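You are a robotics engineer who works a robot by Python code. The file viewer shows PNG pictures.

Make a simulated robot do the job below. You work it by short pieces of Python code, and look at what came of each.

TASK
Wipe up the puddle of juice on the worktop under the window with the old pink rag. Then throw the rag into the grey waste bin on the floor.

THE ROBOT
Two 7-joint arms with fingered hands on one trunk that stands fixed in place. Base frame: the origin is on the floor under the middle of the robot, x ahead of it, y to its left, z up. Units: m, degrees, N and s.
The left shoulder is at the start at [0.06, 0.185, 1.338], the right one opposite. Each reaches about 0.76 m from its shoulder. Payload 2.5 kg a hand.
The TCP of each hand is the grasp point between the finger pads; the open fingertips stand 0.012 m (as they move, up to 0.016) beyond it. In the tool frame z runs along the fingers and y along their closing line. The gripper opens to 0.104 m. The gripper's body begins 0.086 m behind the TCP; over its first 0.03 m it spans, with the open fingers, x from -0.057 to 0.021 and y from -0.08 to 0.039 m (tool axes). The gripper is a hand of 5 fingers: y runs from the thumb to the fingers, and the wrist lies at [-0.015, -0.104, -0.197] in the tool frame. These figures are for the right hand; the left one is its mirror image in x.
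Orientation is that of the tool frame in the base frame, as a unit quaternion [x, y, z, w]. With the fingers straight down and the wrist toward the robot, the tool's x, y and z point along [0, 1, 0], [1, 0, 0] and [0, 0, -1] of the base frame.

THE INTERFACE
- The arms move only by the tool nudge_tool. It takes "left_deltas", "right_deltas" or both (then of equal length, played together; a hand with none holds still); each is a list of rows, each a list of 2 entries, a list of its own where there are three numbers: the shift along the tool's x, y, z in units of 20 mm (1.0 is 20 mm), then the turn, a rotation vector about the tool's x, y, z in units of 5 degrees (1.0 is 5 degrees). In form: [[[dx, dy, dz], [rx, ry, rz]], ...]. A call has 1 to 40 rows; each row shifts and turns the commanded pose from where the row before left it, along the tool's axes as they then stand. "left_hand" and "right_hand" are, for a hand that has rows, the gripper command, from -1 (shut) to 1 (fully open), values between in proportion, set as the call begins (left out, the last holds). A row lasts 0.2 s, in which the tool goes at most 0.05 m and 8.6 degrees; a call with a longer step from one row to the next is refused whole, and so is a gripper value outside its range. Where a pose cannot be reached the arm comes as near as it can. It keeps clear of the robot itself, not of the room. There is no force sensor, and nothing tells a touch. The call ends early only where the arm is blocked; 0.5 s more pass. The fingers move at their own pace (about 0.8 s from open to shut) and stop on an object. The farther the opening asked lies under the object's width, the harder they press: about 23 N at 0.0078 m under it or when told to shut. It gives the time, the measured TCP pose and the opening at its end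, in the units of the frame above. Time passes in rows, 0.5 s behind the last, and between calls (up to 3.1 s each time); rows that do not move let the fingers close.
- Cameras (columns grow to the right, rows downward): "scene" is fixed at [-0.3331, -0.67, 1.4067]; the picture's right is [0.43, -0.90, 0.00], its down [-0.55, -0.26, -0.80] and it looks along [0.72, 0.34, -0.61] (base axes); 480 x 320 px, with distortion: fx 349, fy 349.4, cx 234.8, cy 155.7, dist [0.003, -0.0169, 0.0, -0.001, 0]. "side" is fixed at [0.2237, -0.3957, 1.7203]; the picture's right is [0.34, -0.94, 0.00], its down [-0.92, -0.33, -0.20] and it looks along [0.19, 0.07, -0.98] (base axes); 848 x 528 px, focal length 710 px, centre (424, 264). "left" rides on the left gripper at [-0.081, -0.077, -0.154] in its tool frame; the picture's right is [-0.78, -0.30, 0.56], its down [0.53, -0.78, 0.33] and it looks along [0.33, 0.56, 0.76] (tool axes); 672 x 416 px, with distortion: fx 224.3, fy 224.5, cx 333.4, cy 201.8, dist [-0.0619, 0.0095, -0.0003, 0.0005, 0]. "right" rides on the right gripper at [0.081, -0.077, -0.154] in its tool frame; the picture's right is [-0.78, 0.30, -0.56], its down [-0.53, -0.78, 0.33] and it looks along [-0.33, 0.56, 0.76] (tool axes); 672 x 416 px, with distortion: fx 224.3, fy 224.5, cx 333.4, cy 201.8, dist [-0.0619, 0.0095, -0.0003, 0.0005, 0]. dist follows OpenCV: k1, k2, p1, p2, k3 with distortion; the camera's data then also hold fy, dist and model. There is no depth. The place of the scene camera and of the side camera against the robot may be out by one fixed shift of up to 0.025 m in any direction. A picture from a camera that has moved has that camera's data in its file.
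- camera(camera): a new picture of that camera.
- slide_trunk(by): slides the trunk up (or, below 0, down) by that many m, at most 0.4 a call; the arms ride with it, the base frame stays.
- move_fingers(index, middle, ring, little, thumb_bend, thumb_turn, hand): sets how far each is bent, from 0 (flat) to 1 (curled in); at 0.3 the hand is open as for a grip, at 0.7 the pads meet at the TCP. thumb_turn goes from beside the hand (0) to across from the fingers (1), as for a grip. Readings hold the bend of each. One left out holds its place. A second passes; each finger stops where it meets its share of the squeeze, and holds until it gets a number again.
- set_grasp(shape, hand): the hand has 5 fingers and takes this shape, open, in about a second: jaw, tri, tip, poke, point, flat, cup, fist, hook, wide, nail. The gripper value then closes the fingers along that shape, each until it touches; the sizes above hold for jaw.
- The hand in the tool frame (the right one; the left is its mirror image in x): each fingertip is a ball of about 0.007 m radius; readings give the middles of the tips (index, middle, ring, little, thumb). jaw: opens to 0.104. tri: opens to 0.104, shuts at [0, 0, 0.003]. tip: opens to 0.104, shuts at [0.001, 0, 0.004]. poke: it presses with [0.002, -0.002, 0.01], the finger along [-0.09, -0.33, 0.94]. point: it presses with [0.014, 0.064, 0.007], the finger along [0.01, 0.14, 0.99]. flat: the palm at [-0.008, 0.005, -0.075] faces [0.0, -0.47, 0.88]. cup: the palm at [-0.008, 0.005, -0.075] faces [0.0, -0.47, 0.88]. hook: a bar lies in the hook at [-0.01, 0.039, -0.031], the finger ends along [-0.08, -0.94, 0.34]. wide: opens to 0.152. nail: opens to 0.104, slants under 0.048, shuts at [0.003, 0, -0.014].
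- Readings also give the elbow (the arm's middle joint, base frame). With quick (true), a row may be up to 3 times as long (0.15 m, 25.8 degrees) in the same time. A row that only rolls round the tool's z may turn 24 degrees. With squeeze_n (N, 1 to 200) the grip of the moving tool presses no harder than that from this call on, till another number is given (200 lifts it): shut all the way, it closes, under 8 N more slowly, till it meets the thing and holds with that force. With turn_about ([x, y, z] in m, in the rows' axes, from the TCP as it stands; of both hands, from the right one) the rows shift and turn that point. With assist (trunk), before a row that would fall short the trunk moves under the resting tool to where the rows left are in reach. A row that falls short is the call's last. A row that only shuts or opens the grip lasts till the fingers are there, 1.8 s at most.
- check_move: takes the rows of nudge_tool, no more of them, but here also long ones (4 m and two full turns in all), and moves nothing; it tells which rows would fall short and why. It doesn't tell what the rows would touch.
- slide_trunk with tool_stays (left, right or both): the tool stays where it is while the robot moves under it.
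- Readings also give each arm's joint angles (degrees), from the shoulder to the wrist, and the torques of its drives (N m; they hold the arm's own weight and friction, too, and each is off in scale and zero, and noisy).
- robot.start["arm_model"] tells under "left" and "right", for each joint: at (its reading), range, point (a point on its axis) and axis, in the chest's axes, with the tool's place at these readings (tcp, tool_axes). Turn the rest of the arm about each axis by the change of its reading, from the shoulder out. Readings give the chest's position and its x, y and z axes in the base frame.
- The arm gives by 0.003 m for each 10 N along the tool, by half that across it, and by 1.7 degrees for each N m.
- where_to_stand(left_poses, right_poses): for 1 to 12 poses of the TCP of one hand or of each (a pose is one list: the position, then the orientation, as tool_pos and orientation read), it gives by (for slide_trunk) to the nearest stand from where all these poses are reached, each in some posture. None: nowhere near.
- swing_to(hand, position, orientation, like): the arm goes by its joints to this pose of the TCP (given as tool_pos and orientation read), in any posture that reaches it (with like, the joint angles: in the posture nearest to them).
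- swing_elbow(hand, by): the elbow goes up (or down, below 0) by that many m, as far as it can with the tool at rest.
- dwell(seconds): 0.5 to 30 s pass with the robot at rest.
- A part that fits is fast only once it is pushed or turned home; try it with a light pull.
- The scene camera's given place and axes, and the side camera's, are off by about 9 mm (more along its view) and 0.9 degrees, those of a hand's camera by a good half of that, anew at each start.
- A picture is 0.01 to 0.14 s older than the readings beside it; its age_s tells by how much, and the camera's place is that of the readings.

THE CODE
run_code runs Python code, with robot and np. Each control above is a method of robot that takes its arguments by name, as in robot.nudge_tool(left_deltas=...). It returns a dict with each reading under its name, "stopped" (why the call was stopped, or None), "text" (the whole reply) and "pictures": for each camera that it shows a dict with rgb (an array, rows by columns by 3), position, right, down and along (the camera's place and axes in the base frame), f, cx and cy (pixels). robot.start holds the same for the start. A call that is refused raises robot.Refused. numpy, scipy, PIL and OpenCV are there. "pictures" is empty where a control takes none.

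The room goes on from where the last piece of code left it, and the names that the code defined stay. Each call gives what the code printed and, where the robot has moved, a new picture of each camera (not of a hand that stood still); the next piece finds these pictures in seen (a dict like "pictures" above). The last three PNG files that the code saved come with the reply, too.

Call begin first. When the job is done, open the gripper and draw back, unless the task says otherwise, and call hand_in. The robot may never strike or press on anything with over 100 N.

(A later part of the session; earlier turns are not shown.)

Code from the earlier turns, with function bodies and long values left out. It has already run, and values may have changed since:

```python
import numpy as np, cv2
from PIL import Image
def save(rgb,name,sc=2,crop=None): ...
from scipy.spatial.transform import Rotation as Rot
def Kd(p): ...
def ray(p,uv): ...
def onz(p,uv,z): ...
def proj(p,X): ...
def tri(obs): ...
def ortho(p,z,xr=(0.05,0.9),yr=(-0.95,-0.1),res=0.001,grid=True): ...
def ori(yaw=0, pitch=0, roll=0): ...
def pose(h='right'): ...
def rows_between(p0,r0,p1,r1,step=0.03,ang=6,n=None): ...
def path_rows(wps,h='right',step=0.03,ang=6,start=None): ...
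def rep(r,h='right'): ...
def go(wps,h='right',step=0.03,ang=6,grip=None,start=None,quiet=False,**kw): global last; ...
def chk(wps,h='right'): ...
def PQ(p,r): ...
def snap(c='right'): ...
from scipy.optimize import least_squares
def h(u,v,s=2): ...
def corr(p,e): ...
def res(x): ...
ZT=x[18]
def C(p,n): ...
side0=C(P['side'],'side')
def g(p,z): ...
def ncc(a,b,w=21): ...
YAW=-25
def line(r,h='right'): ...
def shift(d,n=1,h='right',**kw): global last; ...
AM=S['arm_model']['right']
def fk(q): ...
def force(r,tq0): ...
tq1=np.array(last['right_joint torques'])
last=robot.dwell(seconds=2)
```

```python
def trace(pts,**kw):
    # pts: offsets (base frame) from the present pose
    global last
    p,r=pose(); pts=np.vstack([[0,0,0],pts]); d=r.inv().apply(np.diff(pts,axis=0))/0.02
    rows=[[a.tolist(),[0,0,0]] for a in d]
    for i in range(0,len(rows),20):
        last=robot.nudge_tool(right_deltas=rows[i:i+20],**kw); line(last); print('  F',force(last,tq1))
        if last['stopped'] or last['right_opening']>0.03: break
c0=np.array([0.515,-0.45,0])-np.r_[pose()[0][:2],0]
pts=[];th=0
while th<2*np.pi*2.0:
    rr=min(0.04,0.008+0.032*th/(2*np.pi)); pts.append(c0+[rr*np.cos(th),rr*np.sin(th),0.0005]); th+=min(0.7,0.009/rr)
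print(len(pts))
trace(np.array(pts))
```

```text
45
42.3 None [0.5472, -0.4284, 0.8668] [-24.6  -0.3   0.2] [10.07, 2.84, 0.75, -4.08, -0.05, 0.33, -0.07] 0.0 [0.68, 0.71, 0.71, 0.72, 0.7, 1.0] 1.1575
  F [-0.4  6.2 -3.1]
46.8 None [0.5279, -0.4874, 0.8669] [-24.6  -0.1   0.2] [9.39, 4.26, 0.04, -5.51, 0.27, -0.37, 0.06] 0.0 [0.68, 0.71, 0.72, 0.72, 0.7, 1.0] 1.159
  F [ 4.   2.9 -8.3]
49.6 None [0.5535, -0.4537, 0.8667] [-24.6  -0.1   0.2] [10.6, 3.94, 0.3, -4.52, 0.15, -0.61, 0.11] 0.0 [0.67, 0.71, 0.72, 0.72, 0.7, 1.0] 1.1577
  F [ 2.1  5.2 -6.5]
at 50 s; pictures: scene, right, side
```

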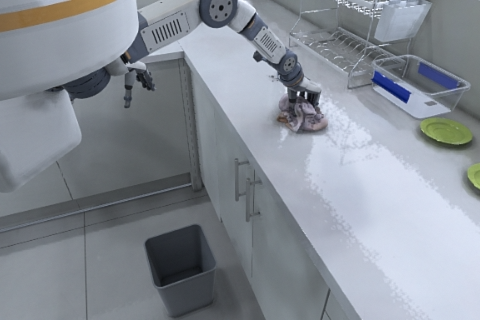

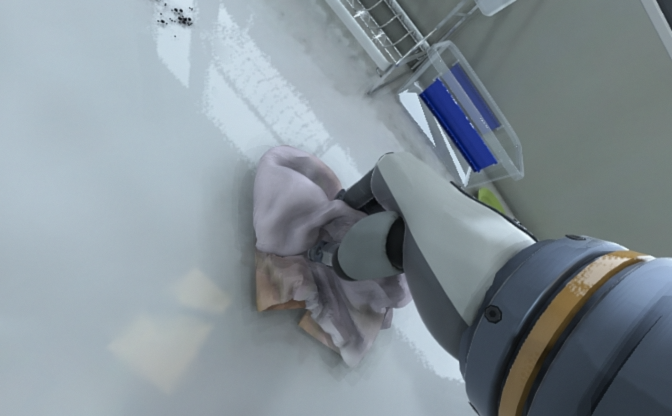

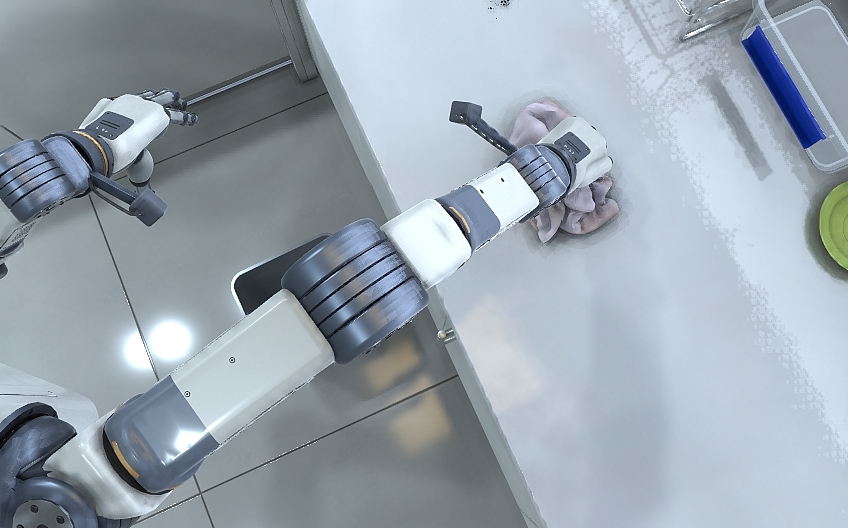

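```python
rep(last)
shift((-0.038,0.004,0),5)
last=robot.dwell(seconds=1.5)
shift((0,0,0.10),8)
chk([((0.42,-0.58,0.98),ori(YAW))])
go([((0.42,-0.58,0.98),ori(YAW))],step=0.015)
```

```text
t 49.6 stop None pos [0.5535, -0.4537, 0.8667] ypr [-24.6  -0.1   0.2] open 0.0 
  q [-66.3, 147.3, -6.6, 64.5, -0.5, 8.8, 170.4] tq [10.6, 3.94, 0.3, -4.52, 0.15, -0.61, 0.11] elbow [0.2752, -0.3318, 1.2318] chest [-0.0005, -0.0002, 1.1577]
51.5 None [0.5165, -0.4497, 0.8663] [-24.6  -0.3   0.2] [9.24, 3.26, 0.16, -3.33, -0.1, -0.46, -0.11] 0.0 [0.67, 0.71, 0.72, 0.72, 0.7, 1.0] 1.1578
54.3 None [0.5171, -0.4524, 0.9204] [-24.2   0.1   0.6] [9.43, 4.68, 0.55, -5.44, 0.02, -0.65, 0.03] 0.0 [0.67, 0.71, 0.72, 0.72, 0.7, 1.0] 1.1577
every row is in reach
right fingertips at the last pose, as now bent (base frame): [[0.427, -0.577, 0.976], [0.415, -0.591, 0.977], [0.407, -0.605, 0.98], [0.402, -0.618, 0.993], [0.41, -0.576, 0.977]]
t 57.9 stop None pos [0.4183, -0.581, 0.9798] ypr [-25.2  -0.1   0.1] open 0.0 
  q [-25.5, 130.7, -32.2, 74.5, -0.9, 22.6, 146.1] tq [6.7, 10.47, 1.43, -4.9, 0.22, -0.64, 0.08] elbow [0.1478, -0.3967, 1.3028] chest [-0.0003, -0.0003, 1.1582]
at 58 s; pictures: scene, right, side
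```

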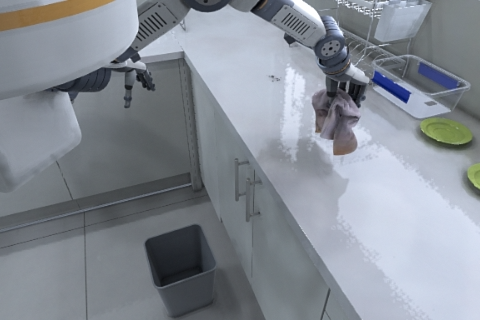

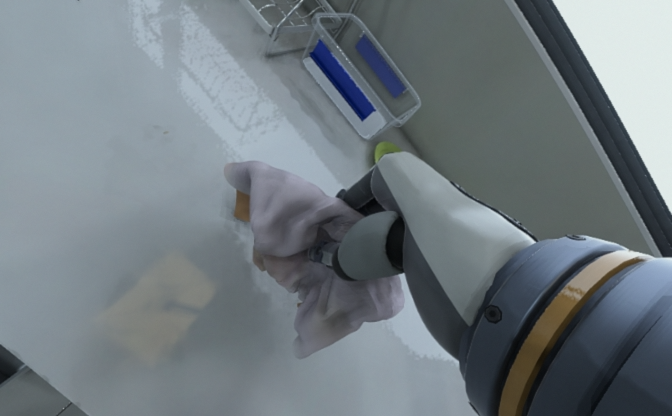

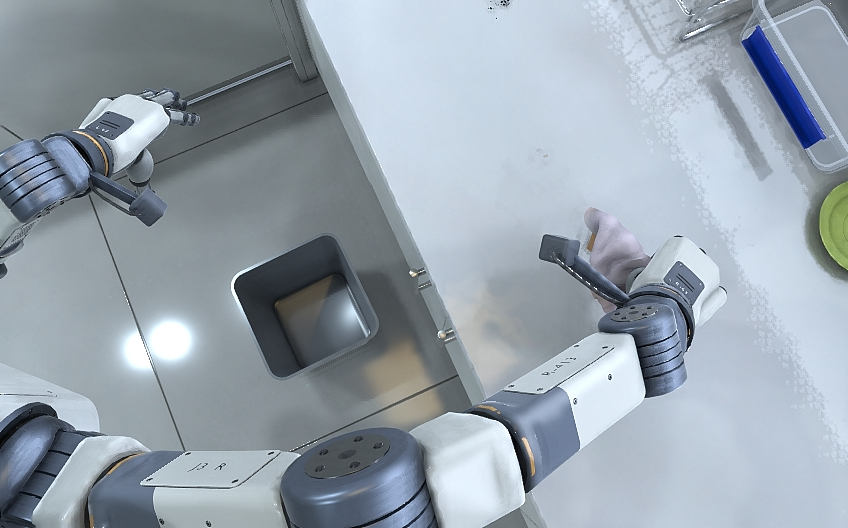

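```python
def cmp(p,n,name='a.png',xr=(0.38,0.66),yr=(-0.60,-0.32)):
    a=ortho(side0,ZT,xr,yr,0.0005,False); b=ortho(C(p,n),ZT,xr,yr,0.0005,True)
    Image.fromarray(np.hstack([a,b])).save(name)
cmp(seen['side'],'side','a.png'); cmp(seen['right'],'right','b.png')
save(seen['scene']['rgb'],'c.png',6,(240,70,390,190))
```

```text
at 58 s; pictures: a.png, b.png, c.png
```

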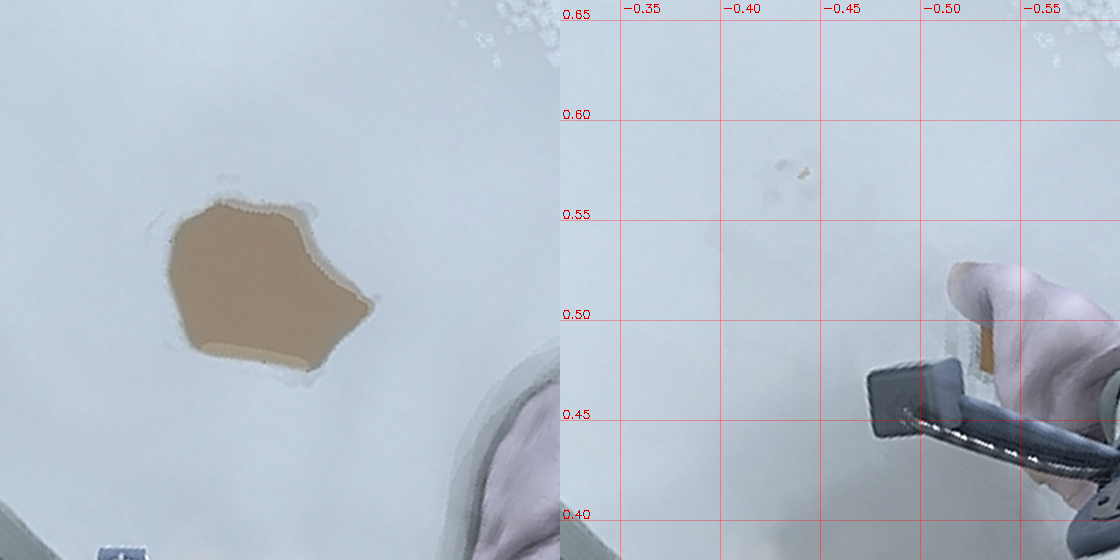

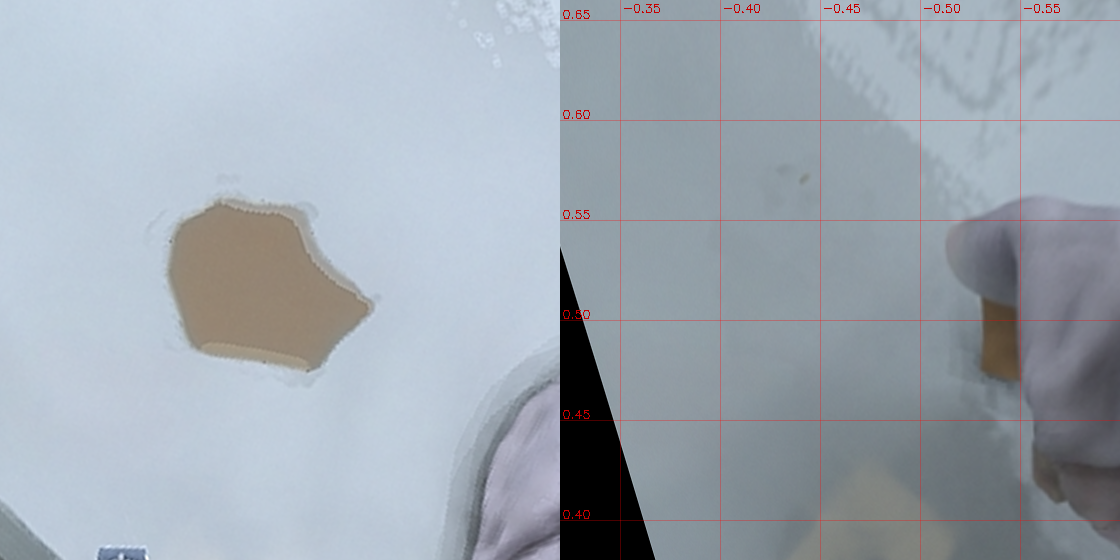

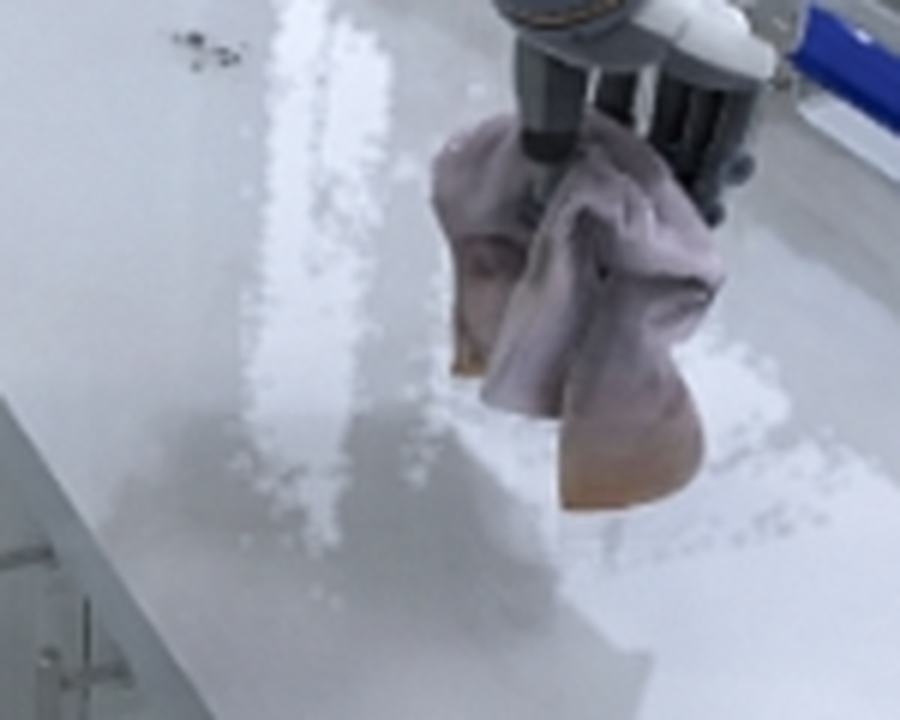

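```python
last=robot.swing_elbow(hand='right',by=-0.25); rep(last); print(last['text'][:200])
chk([((0.55,-0.45,0.98),ori(YAW)),((0.55,-0.45,0.867),ori(YAW)),((0.585,-0.44,0.867),ori(YAW)),((0.56,-0.40,0.867),ori(YAW))])
```

```text
t 61.0 stop None pos [0.4187, -0.5796, 0.98] ypr [-25.2  -0.1   0.1] open 0.0 
  q [-19.3, 124.5, -27.0, 74.6, -28.1, 24.5, 165.1] tq [5.66, 11.17, 2.46, -4.94, 0.16, -0.66, 0.0] elbow [0.1255, -0.4116, 1.2895] chest [-0.0006, -0.0004, 1.1576]
clock: 61.0
left_tool_pos: [0.3839, -0.0129, 0.9074]
left_orientation: [0.707, 0.707, 0.001, 0.0]
left_opening: 0.1036
left_shape: jaw
left_bend: [0.3, 0.3, 0.3, 0.3, 0.3, 0.97]
left_fingertips: [[-0.
right hand would fall short: row 2, 3, 4, 5, 6 (row 2: joint 2, 7 at its end (1 is at the shoulder); short by 0.037 m and 0.0 degrees; another posture of the arm reaches the last pose; with assist the robot looks for a place from which the rows are in reach)
right fingertips at the last pose, as now bent (base frame): [[0.569, -0.398, 0.863], [0.557, -0.412, 0.864], [0.548, -0.425, 0.867], [0.544, -0.439, 0.88], [0.552, -0.396, 0.864]]
at 62 s; pictures: scene, side
```

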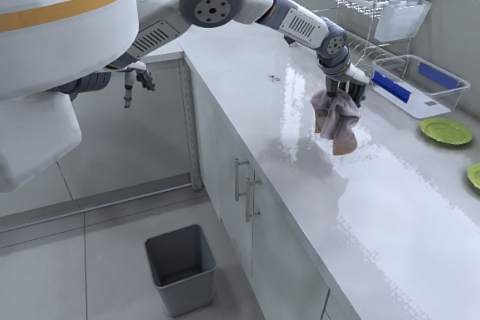

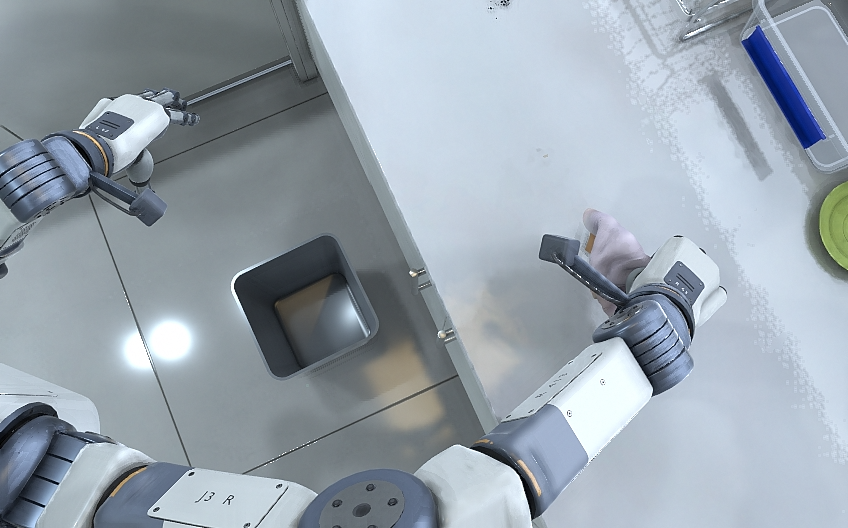

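```python
lim=np.array(AM['range'])
def fk2(q,cz):
    R=np.eye(3);t=np.zeros(3);pt=[]
    for a0,p,a,qi in zip(AM['at'],AM['point'],AM['axis'],q):
        p=np.array(p);a=np.array(a);pt.append(R@p+t)
        Ri=Rot.from_rotvec(a/np.linalg.norm(a)*np.radians(qi-a0)).as_matrix()
        t=R@(p-Ri@p)+t;R=R@Ri
    o=np.array([0,0,cz])
    return R@np.array(AM['tcp'])+t+o, Rot.from_matrix(R@np.array(AM['tool_axes']).T), pt[3]+o
def ik(p,r,cz,ez,q0):
    def f(q):
        a,b,e=fk2(q,cz); return np.r_[(a-p)*100,(b*r.inv()).as_rotvec()*30,(e[2]-ez)*5]
    s=least_squares(f,np.clip(q0,lim[:,0]+1,lim[:,1]-1),bounds=(lim[:,0],lim[:,1])); return s.x,np.linalg.norm(s.fun[:6]),fk2(s.x,cz)[2]
print(fk2(last['right_joint angles'],1.1576)[0])
for cz in (1.158,1.25):
  for p,yw in (((0.57,-0.44,0.867),-25),((0.57,-0.44,0.867),-45),((0.42,-0.48,1.05),-25)):
    for de in (-0.18,-0.12,-0.06,0):
        q,e,el=ik(np.array(p),ori(yw),cz,cz+de,np.array([0,50,40,80,60,-70,10.])); print(cz,p,yw,np.round(q),round(e,2),np.round(el,3))
```

```text
[ 0.41895703 -0.579682    0.98036606]
1.158 (0.57, -0.44, 0.867) -25 [ 45.  21.  20.  62.   2. -73.  -4.] 0.0 [ 0.249 -0.289  0.994]
1.158 (0.57, -0.44, 0.867) -25 [ 46.  46. -26.  62.  37. -64.  23.] 0.0 [ 0.212 -0.374  1.038]
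1.158 (0.57, -0.44, 0.867) -25 [ 66.  57. -70.  62.  58. -52.  36.] 0.0 [ 0.21  -0.402  1.098]
1.158 (0.57, -0.44, 0.867) -25 [  93.   56. -120.   62.   78.  -37.   44.] 0.0 [ 0.226 -0.399  1.158]
1.158 (0.57, -0.44, 0.867) -45 [ 46.  18.  17.  62. -13. -75.  20.] 0.0 [ 0.256 -0.274  0.994]
1.158 (0.57, -0.44, 0.867) -45 [ 49.  43. -31.  61.  24. -72.  47.] 0.0 [ 0.226 -0.362  1.038]
1.158 (0.57, -0.44, 0.867) -45 [ 68.  53. -73.  61.  47. -63.  62.] 0.0 [ 0.227 -0.389  1.098]
1.158 (0.57, -0.44, 0.867) -45 [  93.   51. -119.   61.   67.  -50.   72.] 0.0 [ 0.242 -0.385  1.158]
1.158 (0.42, -0.48, 1.05) -25 [  42.   43.   26.   97.   23. -115.   -2.] 0.01 [ 0.202 -0.374  1.026]
1.158 (0.42, -0.48, 1.05) -25 [  36.   51.   21.   97.   36. -110.    7.] 0.0 [ 0.171 -0.401  1.038]
1.158 (0.42, -0.48, 1.05) -25 [ 22.  73.  13.  97.  59. -93.  23.] 0.0 [ 0.105 -0.445  1.098]
1.158 (0.42, -0.48, 1.05) -25 [-35.  88.  55.  97.  73. -78.  30.] 0.0 [ 0.074 -0.455  1.158]
1.25 (0.57, -0.44, 0.867) -25 [ 42.  20.  21.  47.   3. -55.  -5.] 0.0 [ 0.241 -0.284  1.074]
1.25 (0.57, -0.44, 0.867) -25 [ 50.  46. -51.  47.  48. -43.  28.] 0.0 [ 0.22  -0.367  1.13 ]
1.25 (0.57, -0.44, 0.867) -25 [  74.   49. -109.   47.   76.  -28.   42.] 0.0 [ 0.243 -0.375  1.19 ]
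1.25 (0.57, -0.44, 0.867) -25 [  87.   41. -147.   47.  105.  -15.   42.] 0.01 [ 0.269 -0.355  1.223]
1.25 (0.57, -0.44, 0.867) -45 [ 43.  17.  18.  47. -15. -58.  25.] 0.0 [ 0.248 -0.27   1.074]
1.25 (0.57, -0.44, 0.867) -45 [ 52.  42. -55.  47.  33. -53.  58.] 0.0 [ 0.234 -0.354  1.13 ]
1.25 (0.57, -0.44, 0.867) -45 [  75.   44. -111.   47.   63.  -40.   74.] 0.0 [ 0.258 -0.36   1.19 ]
1.25 (0.57, -0.44, 0.867) -45 [  87.   37. -147.   47.   86.  -28.   80.] 0.01 [ 0.282 -0.338  1.222]
1.25 (0.42, -0.48, 1.05) -25 [  21.   41.   30.  100.   29. -100.    2.] 0.0 [ 0.146 -0.368  1.07 ]
1.25 (0.42, -0.48, 1.05) -25 [  4.  62.  23. 100.  49. -84.  21.] 0.0 [ 0.087 -0.426  1.13 ]
1.25 (0.42, -0.48, 1.05) -25 [-13.  76.  25. 100.  60. -71.  30.] 0.0 [ 0.065 -0.449  1.19 ]
1.25 (0.42, -0.48, 1.05) -25 [-66.  85.  67. 100.  67. -60.  36.] 0.0 [ 0.058 -0.456  1.241]
at 62 s; pictures: none, as the robot has not moved
```

```python
qn=np.array(last['right_joint angles'])
def sim(qa,qb,cz):
    for s in np.linspace(0,1,7):
        a,b,e=fk2(qa+(qb-qa)*s,cz); print('  ',np.round(a,3),'zaxis',np.round(b.apply([0,0,1]),2),'elbow',np.round(e,2))
for de in (-0.18,-0.12):
    q,e,el=ik(np.array((0.42,-0.52,1.07)),ori(-25),1.25,1.25+de,np.array([0,50,40,80,60,-70,10.])); print(np.round(q),e); sim(qn,q,1.25)
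```

```text
[  36.   34.   38.   91.   15. -104.  -16.] 0.0034427700693960726
   [ 0.419 -0.58   1.073] zaxis [ 0. -0. -1.] elbow [ 0.12 -0.41  1.38]
   [ 0.509 -0.576  1.132] zaxis [ 0.49 -0.16 -0.86] elbow [ 0.09 -0.44  1.33]
   [ 0.533 -0.613  1.213] zaxis [ 0.69 -0.42 -0.59] elbow [ 0.08 -0.45  1.27]
   [ 0.495 -0.664  1.243] zaxis [ 0.55 -0.66 -0.52] elbow [ 0.09 -0.45  1.21]
   [ 0.444 -0.679  1.198] zaxis [ 0.29 -0.63 -0.72] elbow [ 0.11 -0.43  1.15]
   [ 0.42  -0.627  1.121] zaxis [ 0.1  -0.33 -0.94] elbow [ 0.15 -0.4   1.11]
   [ 0.42 -0.52  1.07] zaxis [ 0. -0. -1.] elbow [ 0.2  -0.35  1.08]
[ 13.  60.  24.  91.  48. -88.  10.] 2.1778668405704452e-12
   [ 0.419 -0.58   1.073] zaxis [ 0. -0. -1.] elbow [ 0.12 -0.41  1.38]
   [ 0.498 -0.571  1.113] zaxis [ 0.41 -0.09 -0.91] elbow [ 0.1  -0.43  1.35]
   [ 0.527 -0.595  1.164] zaxis [ 0.61 -0.27 -0.74] elbow [ 0.09 -0.45  1.3 ]
   [ 0.512 -0.63   1.18 ] zaxis [ 0.57 -0.44 -0.7 ] elbow [ 0.08 -0.45  1.26]
   [ 0.478 -0.638  1.15 ] zaxis [ 0.38 -0.44 -0.82] elbow [ 0.08 -0.45  1.21]
   [ 0.446 -0.597  1.101] zaxis [ 0.17 -0.24 -0.96] elbow [ 0.09 -0.44  1.17]
   [ 0.42 -0.52  1.07] zaxis [-0.  0. -1.] elbow [ 0.11 -0.42  1.13]
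at 62 s; pictures: none, as the robot has not moved
```

```python
last=robot.slide_trunk(by=0.092); rep(last)
try:
    last=robot.swing_to(hand='right',position=[0.42,-0.52,1.07],orientation=ori(-25).as_quat().tolist(),like=[13,60,24,91,48,-88,10]); rep(last)
except robot.Refused as e: print('refused',e)
```

```text
t 63.5 stop None pos [0.4186, -0.5807, 1.0713] ypr [-25.2  -0.1  -0.1] open 0.0 
  q [-18.6, 123.5, -26.3, 74.5, -31.3, 25.1, 167.1] tq [6.55, 11.14, 2.38, -4.73, 0.14, -0.59, 0.02] elbow [0.119, -0.4134, 1.3788] chest [-0.0003, -0.0005, 1.2491]
refused it found no way there; nothing moved
at 64 s; pictures: scene, right, left, side
```

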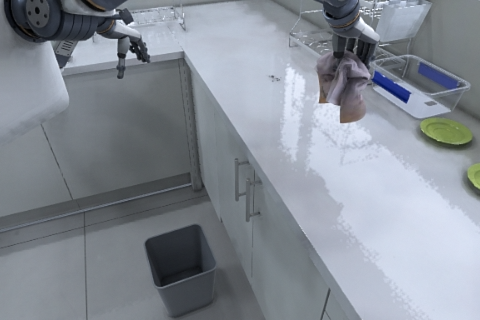

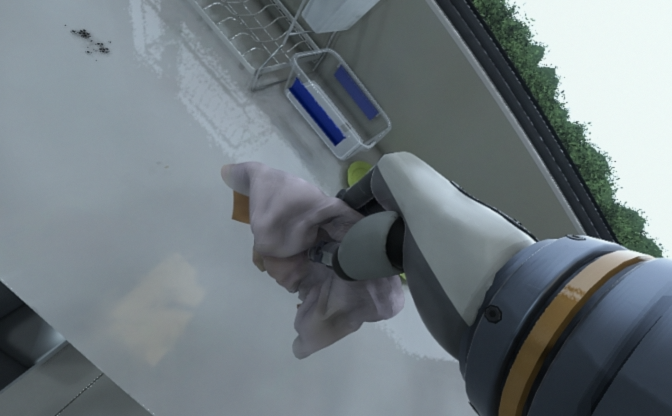

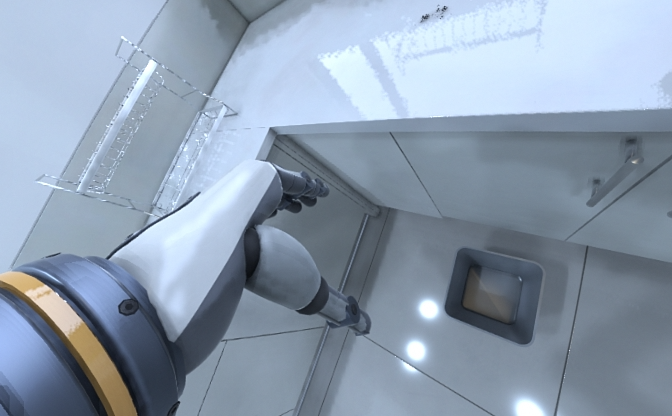

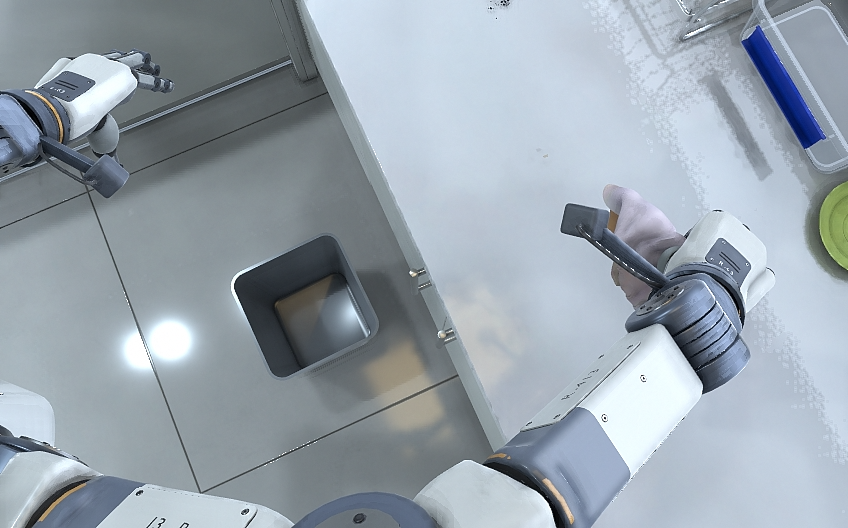

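```python
qn=np.array(last['right_joint angles']); cz=last['chest position'][2]
for p in ((0.42,-0.55,1.07),(0.42,-0.55,1.03)):
  for de in (-0.06,0,0.05,0.09):
    q,e,el=ik(np.array(p),ori(-25),cz,cz+de,np.array([-20,100,10,80,70,-40,30.])); print(p,de,np.round(q),round(e,2))
    dev=[fk2(qn+(q-qn)*s,cz) for s in np.linspace(0,1,11)]
    print('    dev',np.round(max(np.linalg.norm(d[0]-dev[0][0]) for d in dev),3),'minz',np.round(min(d[0][2] for d in dev),3),'tilt',np.round(max(np.degrees(np.arccos(-d[1].apply([0,0,1])[2])) for d in dev)))
```

```text
(0.42, -0.55, 1.07) -0.06 [ 157.   96. -147.   83.   74.  -63.   16.] 0.02
    dev 0.188 minz 1.042 tilt 38.0
(0.42, -0.55, 1.07) 0 [ 96.  93. -92.  83.  79. -58.  18.] 0.0
    dev 0.156 minz 1.066 tilt 37.0
(0.42, -0.55, 1.07) 0.05 [ 11. 102. -21.  83.  91. -46.  19.] 0.0
    dev 0.117 minz 1.07 tilt 33.0
(0.42, -0.55, 1.07) 0.09 [ -2. 111. -20.  83. 104. -36.  17.] 0.0
    dev 0.104 minz 1.07 tilt 29.0
(0.42, -0.55, 1.03) -0.06 [ -8.  76.  20.  83.  66. -64.  15.] 0.0
code23:7: RuntimeWarning: invalid value encountered in arccos
  print('    dev',np.round(max(np.linalg.norm(d[0]-dev[0][0]) for d in dev),3),'minz',np.round(min(d[0][2] for d in dev),3),'tilt',np.round(max(np.degrees(np.arccos(-d[1].apply([0,0,1])[2])) for d in dev)))
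    dev 0.125 minz 1.03 tilt 38.0
(0.42, -0.55, 1.03) 0 [-66.  87.  63.  83.  77. -51.  20.] 0.0
    dev 0.144 minz 1.03 tilt 31.0
(0.42, -0.55, 1.03) 0.05 [-66.  87.  63.  83.  77. -51.  20.] 0.01
    dev 0.144 minz 1.03 tilt 31.0
(0.42, -0.55, 1.03) 0.09 [-66.  87.  63.  83.  77. -51.  20.] 0.01
    dev 0.144 minz 1.03 tilt 31.0
at 64 s; pictures: none, as the robot has not moved
```

```python
for like in ([-2,111,-20,83,104,-36,17],[11,102,-21,83,91,-46,19]):
    try:
        last=robot.swing_to(hand='right',position=[0.42,-0.55,1.07],orientation=ori(-25).as_quat().tolist(),like=like); rep(last); break
    except robot.Refused as e: print('refused',e)
```

```text
refused it found no way there; nothing moved
refused it found no way there; nothing moved
at 64 s; pictures: scene, side
```

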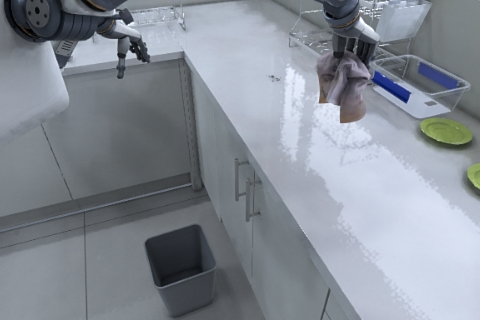

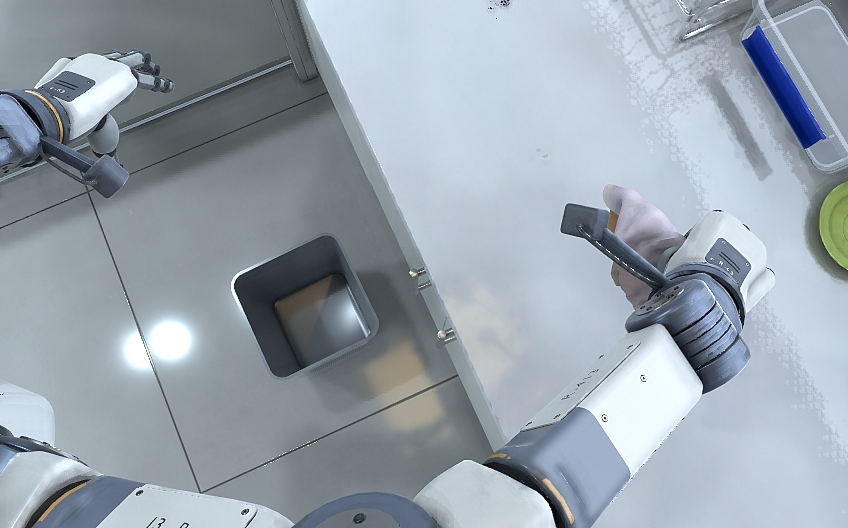

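```python
def swq(q):
    global last
    a,b,e=fk2(np.array(q,float),last['chest position'][2]); print('target',np.round(q),np.round(a,3),np.round(b.apply([0,0,1]),2))
    assert a[2]>1.03 and a[0]-a[1]<1.2
    try:
        last=robot.swing_to(hand='right',position=a.tolist(),orientation=b.as_quat().tolist(),like=list(map(float,q))); rep(last); return True
    except robot.Refused as e: print('refused',e); return False
qt=np.array([11,102,-21,83,91,-46,19.])
swq(qn+(qt-qn)*0.2)
```

```text
target [-13. 119. -25.  76.  -7.  11. 137.] [ 0.474 -0.583  1.116] [ 0.33 -0.07 -0.94]
t 65.3 stop None pos [0.4737, -0.5831, 1.1162] ypr [-21.3 -19.1   3.1] open 0.0 
  q [-13.3, 119.3, -25.1, 76.0, -5.8, 11.0, 136.6] tq [6.51, 10.61, 3.42, -4.56, 0.08, -0.57, 0.03] elbow [0.1098, -0.4249, 1.3704] chest [-0.0008, 0.0005, 1.2508]
at 66 s; pictures: scene, right, side
```

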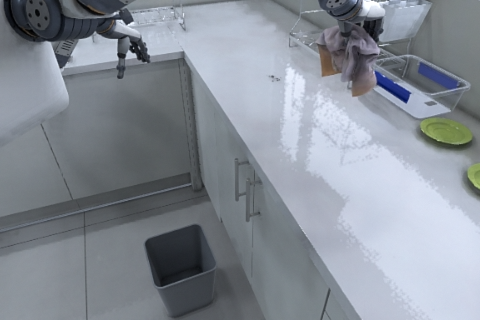

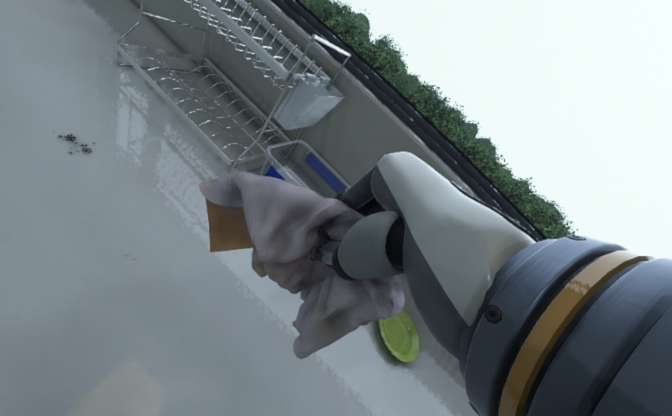

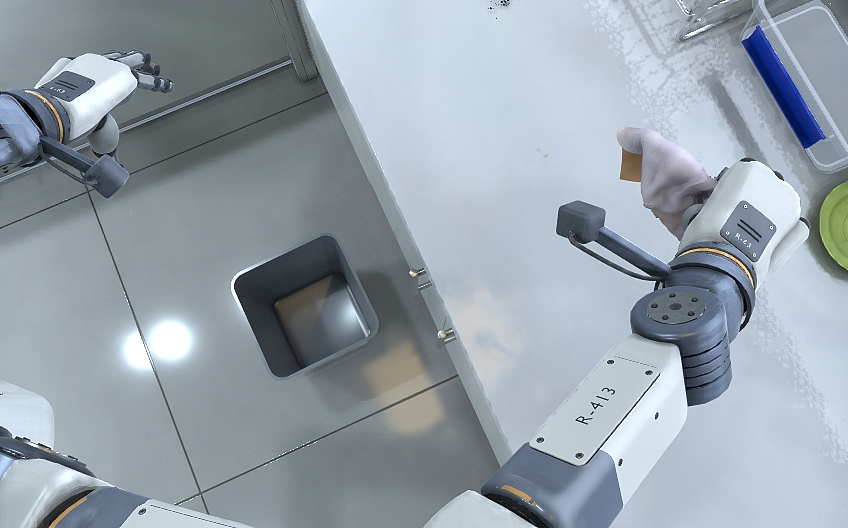

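```python
ok=True
for s in (0.45,0.7,1.0):
    ok=swq(qn+(qt-qn)*s)
    if not ok: break
if ok:
    last=robot.swing_elbow(hand='right',by=-0.2); rep(last)
```

```text
target [ -5. 114. -24.  78.  24.  -7. 100.] [ 0.487 -0.624  1.157] [ 0.47 -0.26 -0.84]
t 67.8 stop None pos [0.4875, -0.6241, 1.1555] ypr [-29.  -32.8   0.3] open 0.0 
  q [-5.8, 114.3, -24.0, 77.9, 21.9, -6.0, 102.9] tq [6.15, 11.33, 3.67, -3.36, -0.22, -0.32, 0.11] elbow [0.09, -0.4334, 1.3487] chest [0.0001, -0.001, 1.2479]
target [  2. 108. -23.  80.  54. -25.  63.] [ 0.457 -0.64   1.13 ] [ 0.31 -0.31 -0.9 ]
t 69.8 stop None pos [0.4576, -0.6392, 1.1294] ypr [-37.2 -25.7  -3.3] open 0.0 
  q [4.0, 106.7, -22.7, 80.5, 53.0, -25.7, 62.5] tq [5.41, 11.94, 4.24, -2.22, -0.6, 0.39, 0.11] elbow [0.0741, -0.444, 1.3206] chest [-0.0011, 0.0003, 1.2492]
target [ 11. 102. -21.  83.  91. -46.  19.] [ 0.42  -0.552  1.073] [ 0.   -0.01 -1.  ]
t 71.8 stop None pos [0.4207, -0.5516, 1.0722] ypr [-24.7  -0.5  -0.5] open 0.0 
  q [12.9, 101.2, -22.1, 83.0, 90.1, -46.6, 18.8] tq [4.7, 10.52, 4.78, -1.42, -0.3, 0.55, 0.09] elbow [0.0677, -0.4496, 1.2993] chest [-0.0012, 0.0004, 1.2493]
t 76.2 stop None pos [0.4193, -0.5526, 1.0696] ypr [-24.9  -0.2  -0.5] open 0.0 
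  q [102.2, 92.8, -96.2, 82.9, 77.9, -60.0, 17.1] tq [6.13, -2.73, 5.55, 0.13, -0.39, 0.81, -0.04] elbow [0.067, -0.4568, 1.2394] chest [-0.0001, 0.0003, 1.2404]
at 77 s; pictures: scene, right, side
```

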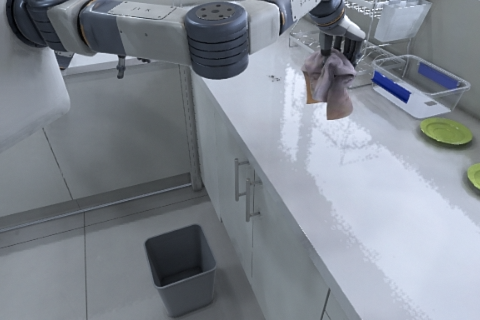

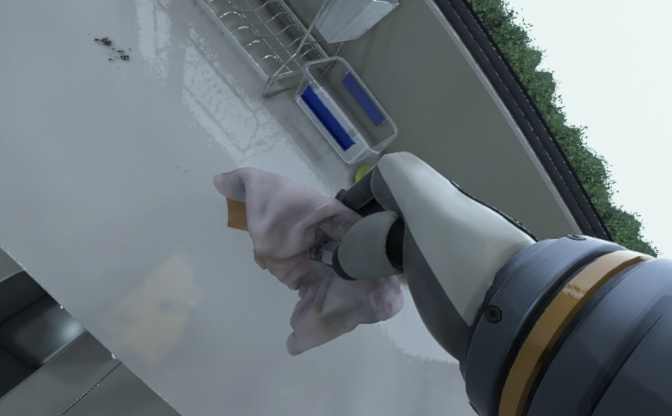

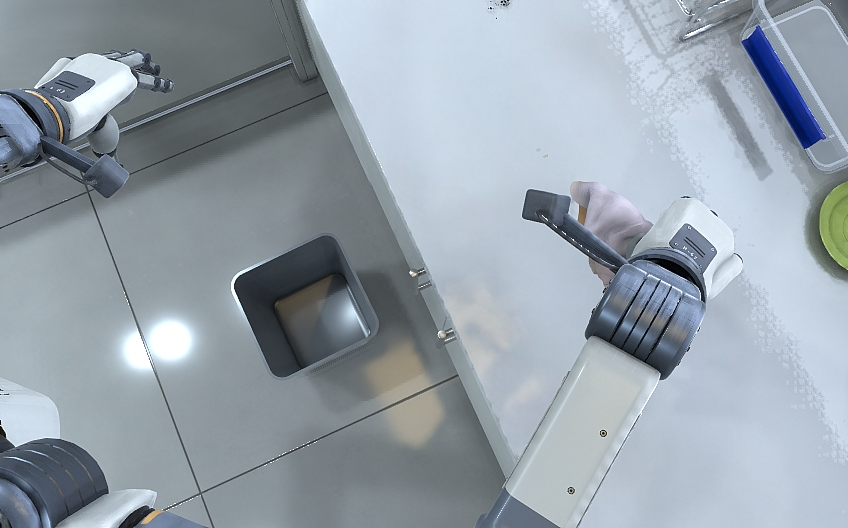

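```python
chk([((0.54,-0.45,1.0),ori(YAW))])
go([((0.54,-0.45,1.0),ori(YAW))],step=0.015)
last=robot.swing_elbow(hand='right',by=-0.2); rep(last)
chk([((0.56,-0.44,0.867),ori(YAW)),((0.595,-0.44,0.867),ori(YAW)),((0.57,-0.40,0.867),ori(YAW)),((0.57,-0.48,0.867),ori(YAW)),((0.47,-0.48,0.867),ori(YAW))])
```

```text
every row is in reach
right fingertips at the last pose, as now bent (base frame): [[0.551, -0.448, 0.998], [0.538, -0.462, 0.998], [0.529, -0.475, 1.002], [0.525, -0.489, 1.015], [0.534, -0.446, 0.999]]
t 80.3 stop None pos [0.5409, -0.4499, 1.0038] ypr [-24.7  -0.1  -0.1] open 0.0 
  q [89.8, 67.2, -100.3, 73.6, 68.7, -49.6, 41.8] tq [9.12, 0.86, 4.22, 0.24, -0.54, 0.52, 0.08] elbow [0.1828, -0.4259, 1.243] chest [0.0002, -0.0001, 1.2485]
t 84.0 stop None pos [0.5409, -0.4495, 1.0033] ypr [-24.7  -0.1   0.1] open 0.0 
  q [41.1, 27.7, 16.3, 73.7, 10.7, -83.7, -0.6] tq [10.14, 6.12, 0.25, 6.69, -0.04, 0.6, 0.02] elbow [0.2304, -0.3209, 1.0825] chest [0.0005, 0.0001, 1.2483]
every row is in reach
right fingertips at the last pose, as now bent (base frame): [[0.48, -0.479, 0.862], [0.467, -0.492, 0.863], [0.458, -0.506, 0.866], [0.454, -0.519, 0.879], [0.463, -0.477, 0.863]]
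at 85 s; pictures: scene, right, side
```

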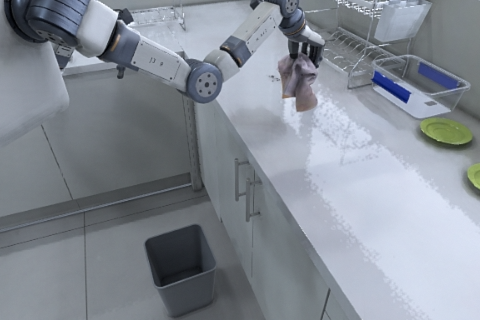

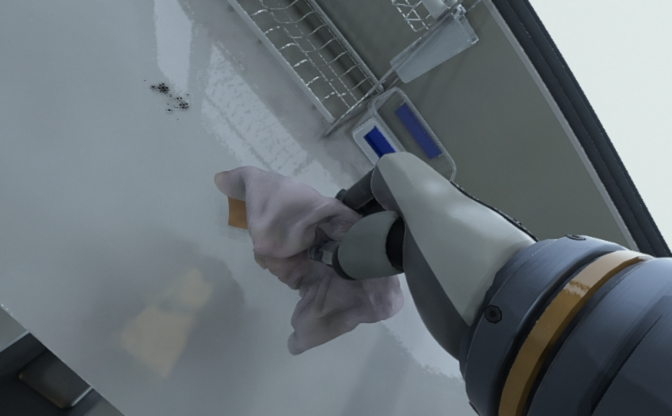

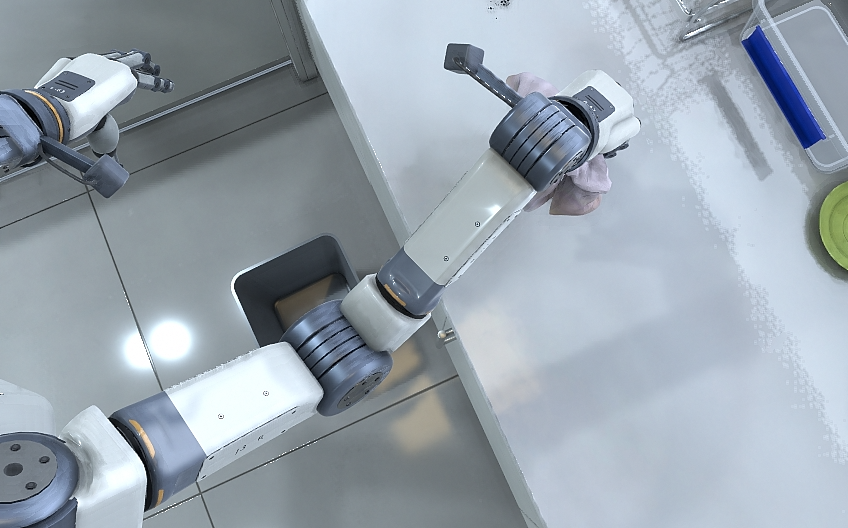

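```python
go([((0.565,-0.44,0.885),ori(YAW))],step=0.012)
tq1=np.array(last['right_joint torques'])
dz=0.870-pose()[0][2]; shift((0,0,dz),3); print(force(last,tq1))
shift((0,0,0.8665-pose()[0][2]),1); print(force(last,tq1))
c0=np.array([0.562,-0.44,0])-np.r_[pose()[0][:2],0]
pts=[c0+[0.022*np.cos(t),0.028*np.sin(t),0] for t in np.linspace(0,2*np.pi,20)]
trace(np.array([c0+[0.012,0,0]]+pts[:19])); rep(last)
```

```text
t 87.5 stop None pos [0.5645, -0.4408, 0.8835] ypr [-25.2  -0.1  -0.2] open 0.0 
  q [39.0, 22.7, 15.6, 53.3, 7.2, -59.9, -0.5] tq [9.86, 5.06, 0.15, 7.06, -0.07, 0.64, 0.08] elbow [0.228, -0.293, 1.0708] chest [0.0004, 0.0, 1.2488]
88.3 None [0.5654, -0.4408, 0.8701] [-25.2   0.    0. ] [9.85, 4.75, 0.2, 7.29, -0.02, 0.61, -0.03] 0.0 [0.66, 0.71, 0.72, 0.72, 0.7, 1.0] 1.2488
[ 0.3 -0.3 -0.4]
89.0 None [0.5657, -0.4405, 0.8679] [-25.2   0.    0. ] [9.68, 4.66, 0.18, 6.31, -0.01, 0.62, -0.04] 0.0 [0.66, 0.71, 0.72, 0.72, 0.7, 1.0] 1.2488
[-0.8  0.1  1.6]
93.7 None [0.5817, -0.4502, 0.8667] [-25.2   0.    0. ] [10.51, 4.84, 0.06, 6.35, 0.2, 0.6, -0.04] 0.0 [0.66, 0.71, 0.72, 0.72, 0.7, 1.0] 1.2488
  F [-0.3 -0.9  0.1]
t 93.7 stop None pos [0.5817, -0.4502, 0.8667] ypr [-25.2   0.    0. ] open 0.0 
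  q [46.4, 23.9, 13.6, 37.0, 7.0, -50.5, -2.2] tq [10.51, 4.84, 0.06, 6.35, 0.2, 0.6, -0.04] elbow [0.2509, -0.2958, 1.0964] chest [0.0002, 0.0001, 1.2488]
at 94 s; pictures: scene, right, side
```

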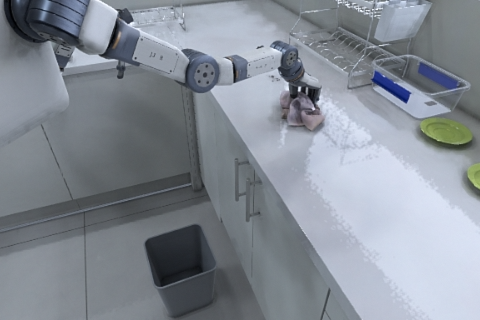

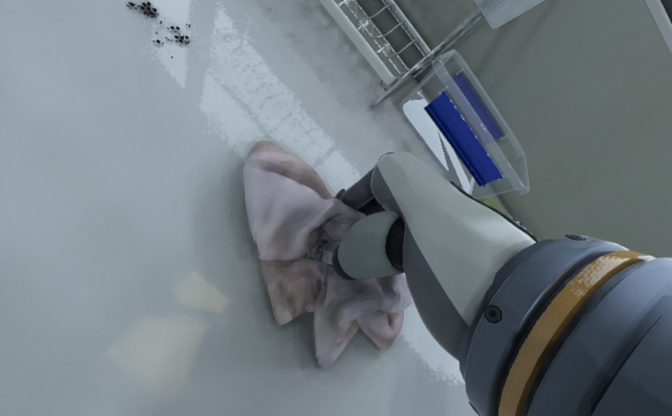

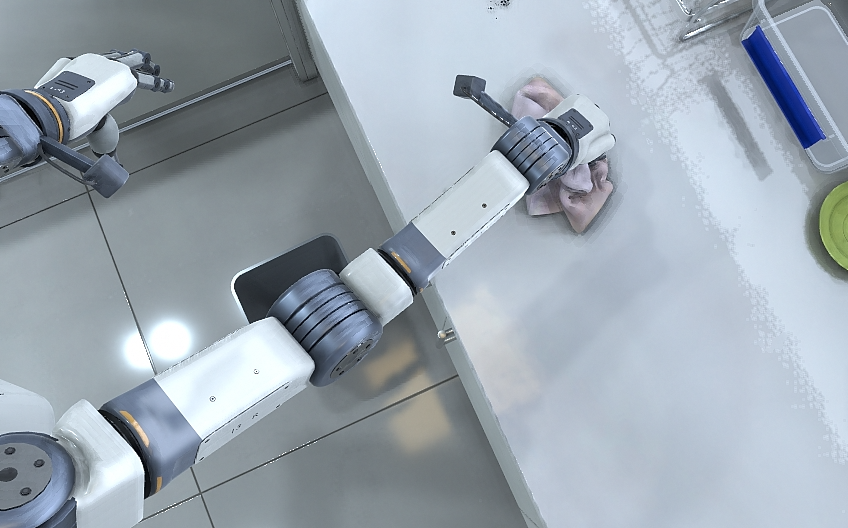

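```python
shift((0,0,-0.002),1); print(force(last,tq1))
p0=pose()[0][:2]
W=[p0,(0.58,-0.43),(0.55,-0.42),(0.49,-0.42),(0.48,-0.47),(0.52,-0.485),(0.57,-0.445),(0.52,-0.45)]
pts=[]
for a,b in zip(W[:-1],W[1:]):
    a=np.array(a);b=np.array(b);n=int(np.ceil(np.linalg.norm(b-a)/0.009))
    pts+=[np.r_[a+(b-a)*(i+1)/n-p0,0] for i in range(n)]
trace(np.array(pts))
shift((0,0,0.125),10)
go([((0.40,-0.60,1.0),ori(YAW))],step=0.015)
cmp(snap('side'),'side','a.png',(0.38,0.70),(-0.62,-0.30)); cmp(snap('right'),'right','b.png',(0.38,0.70),(-0.62,-0.30))
```

```text
94.1 None [0.5821, -0.4491, 0.8664] [-25.2  -0.1  -0.1] [9.98, 4.47, -0.06, 5.79, 0.04, 0.51, -0.06] 0.0 [0.66, 0.71, 0.72, 0.72, 0.7, 1.0] 1.2488
[-0.4 -0.5  1.6]
98.5 None [0.4794, -0.4696, 0.8653] [-25.2   0.    0. ] [7.3, 7.42, 0.81, 6.07, -0.25, 0.65, -0.06] 0.0 [0.66, 0.71, 0.72, 0.72, 0.7, 1.0] 1.2488
  F [0.  2.4 2.7]
102.5 None [0.5203, -0.4496, 0.8658] [-25.2  -0.1  -0.1] [8.16, 6.25, 0.67, 5.83, 0.01, 0.39, -0.09] 0.0 [0.66, 0.71, 0.72, 0.72, 0.7, 1.0] 1.2488
  F [0.5 0.7 2.3]
105.0 None [0.5194, -0.4486, 0.9911] [-25.2  -0.1  -0.1] [8.7, 6.32, 1.01, 6.48, 0.05, 0.63, -0.01] 0.0 [0.66, 0.71, 0.72, 0.72, 0.7, 1.0] 1.2488
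t 108.5 stop None pos [0.3998, -0.5994, 0.9989] ypr [-25.2  -0.3  -0. ] open 0.0 
  q [23.6, 45.3, 40.4, 71.1, 29.7, -84.0, -20.8] tq [5.71, 9.62, 1.07, 6.56, 0.22, 0.66, 0.05] elbow [0.1436, -0.3863, 1.0878] chest [0.0007, 0.0006, 1.2487]
at 111 s; pictures: scene, right, side, a.png, b.png
```

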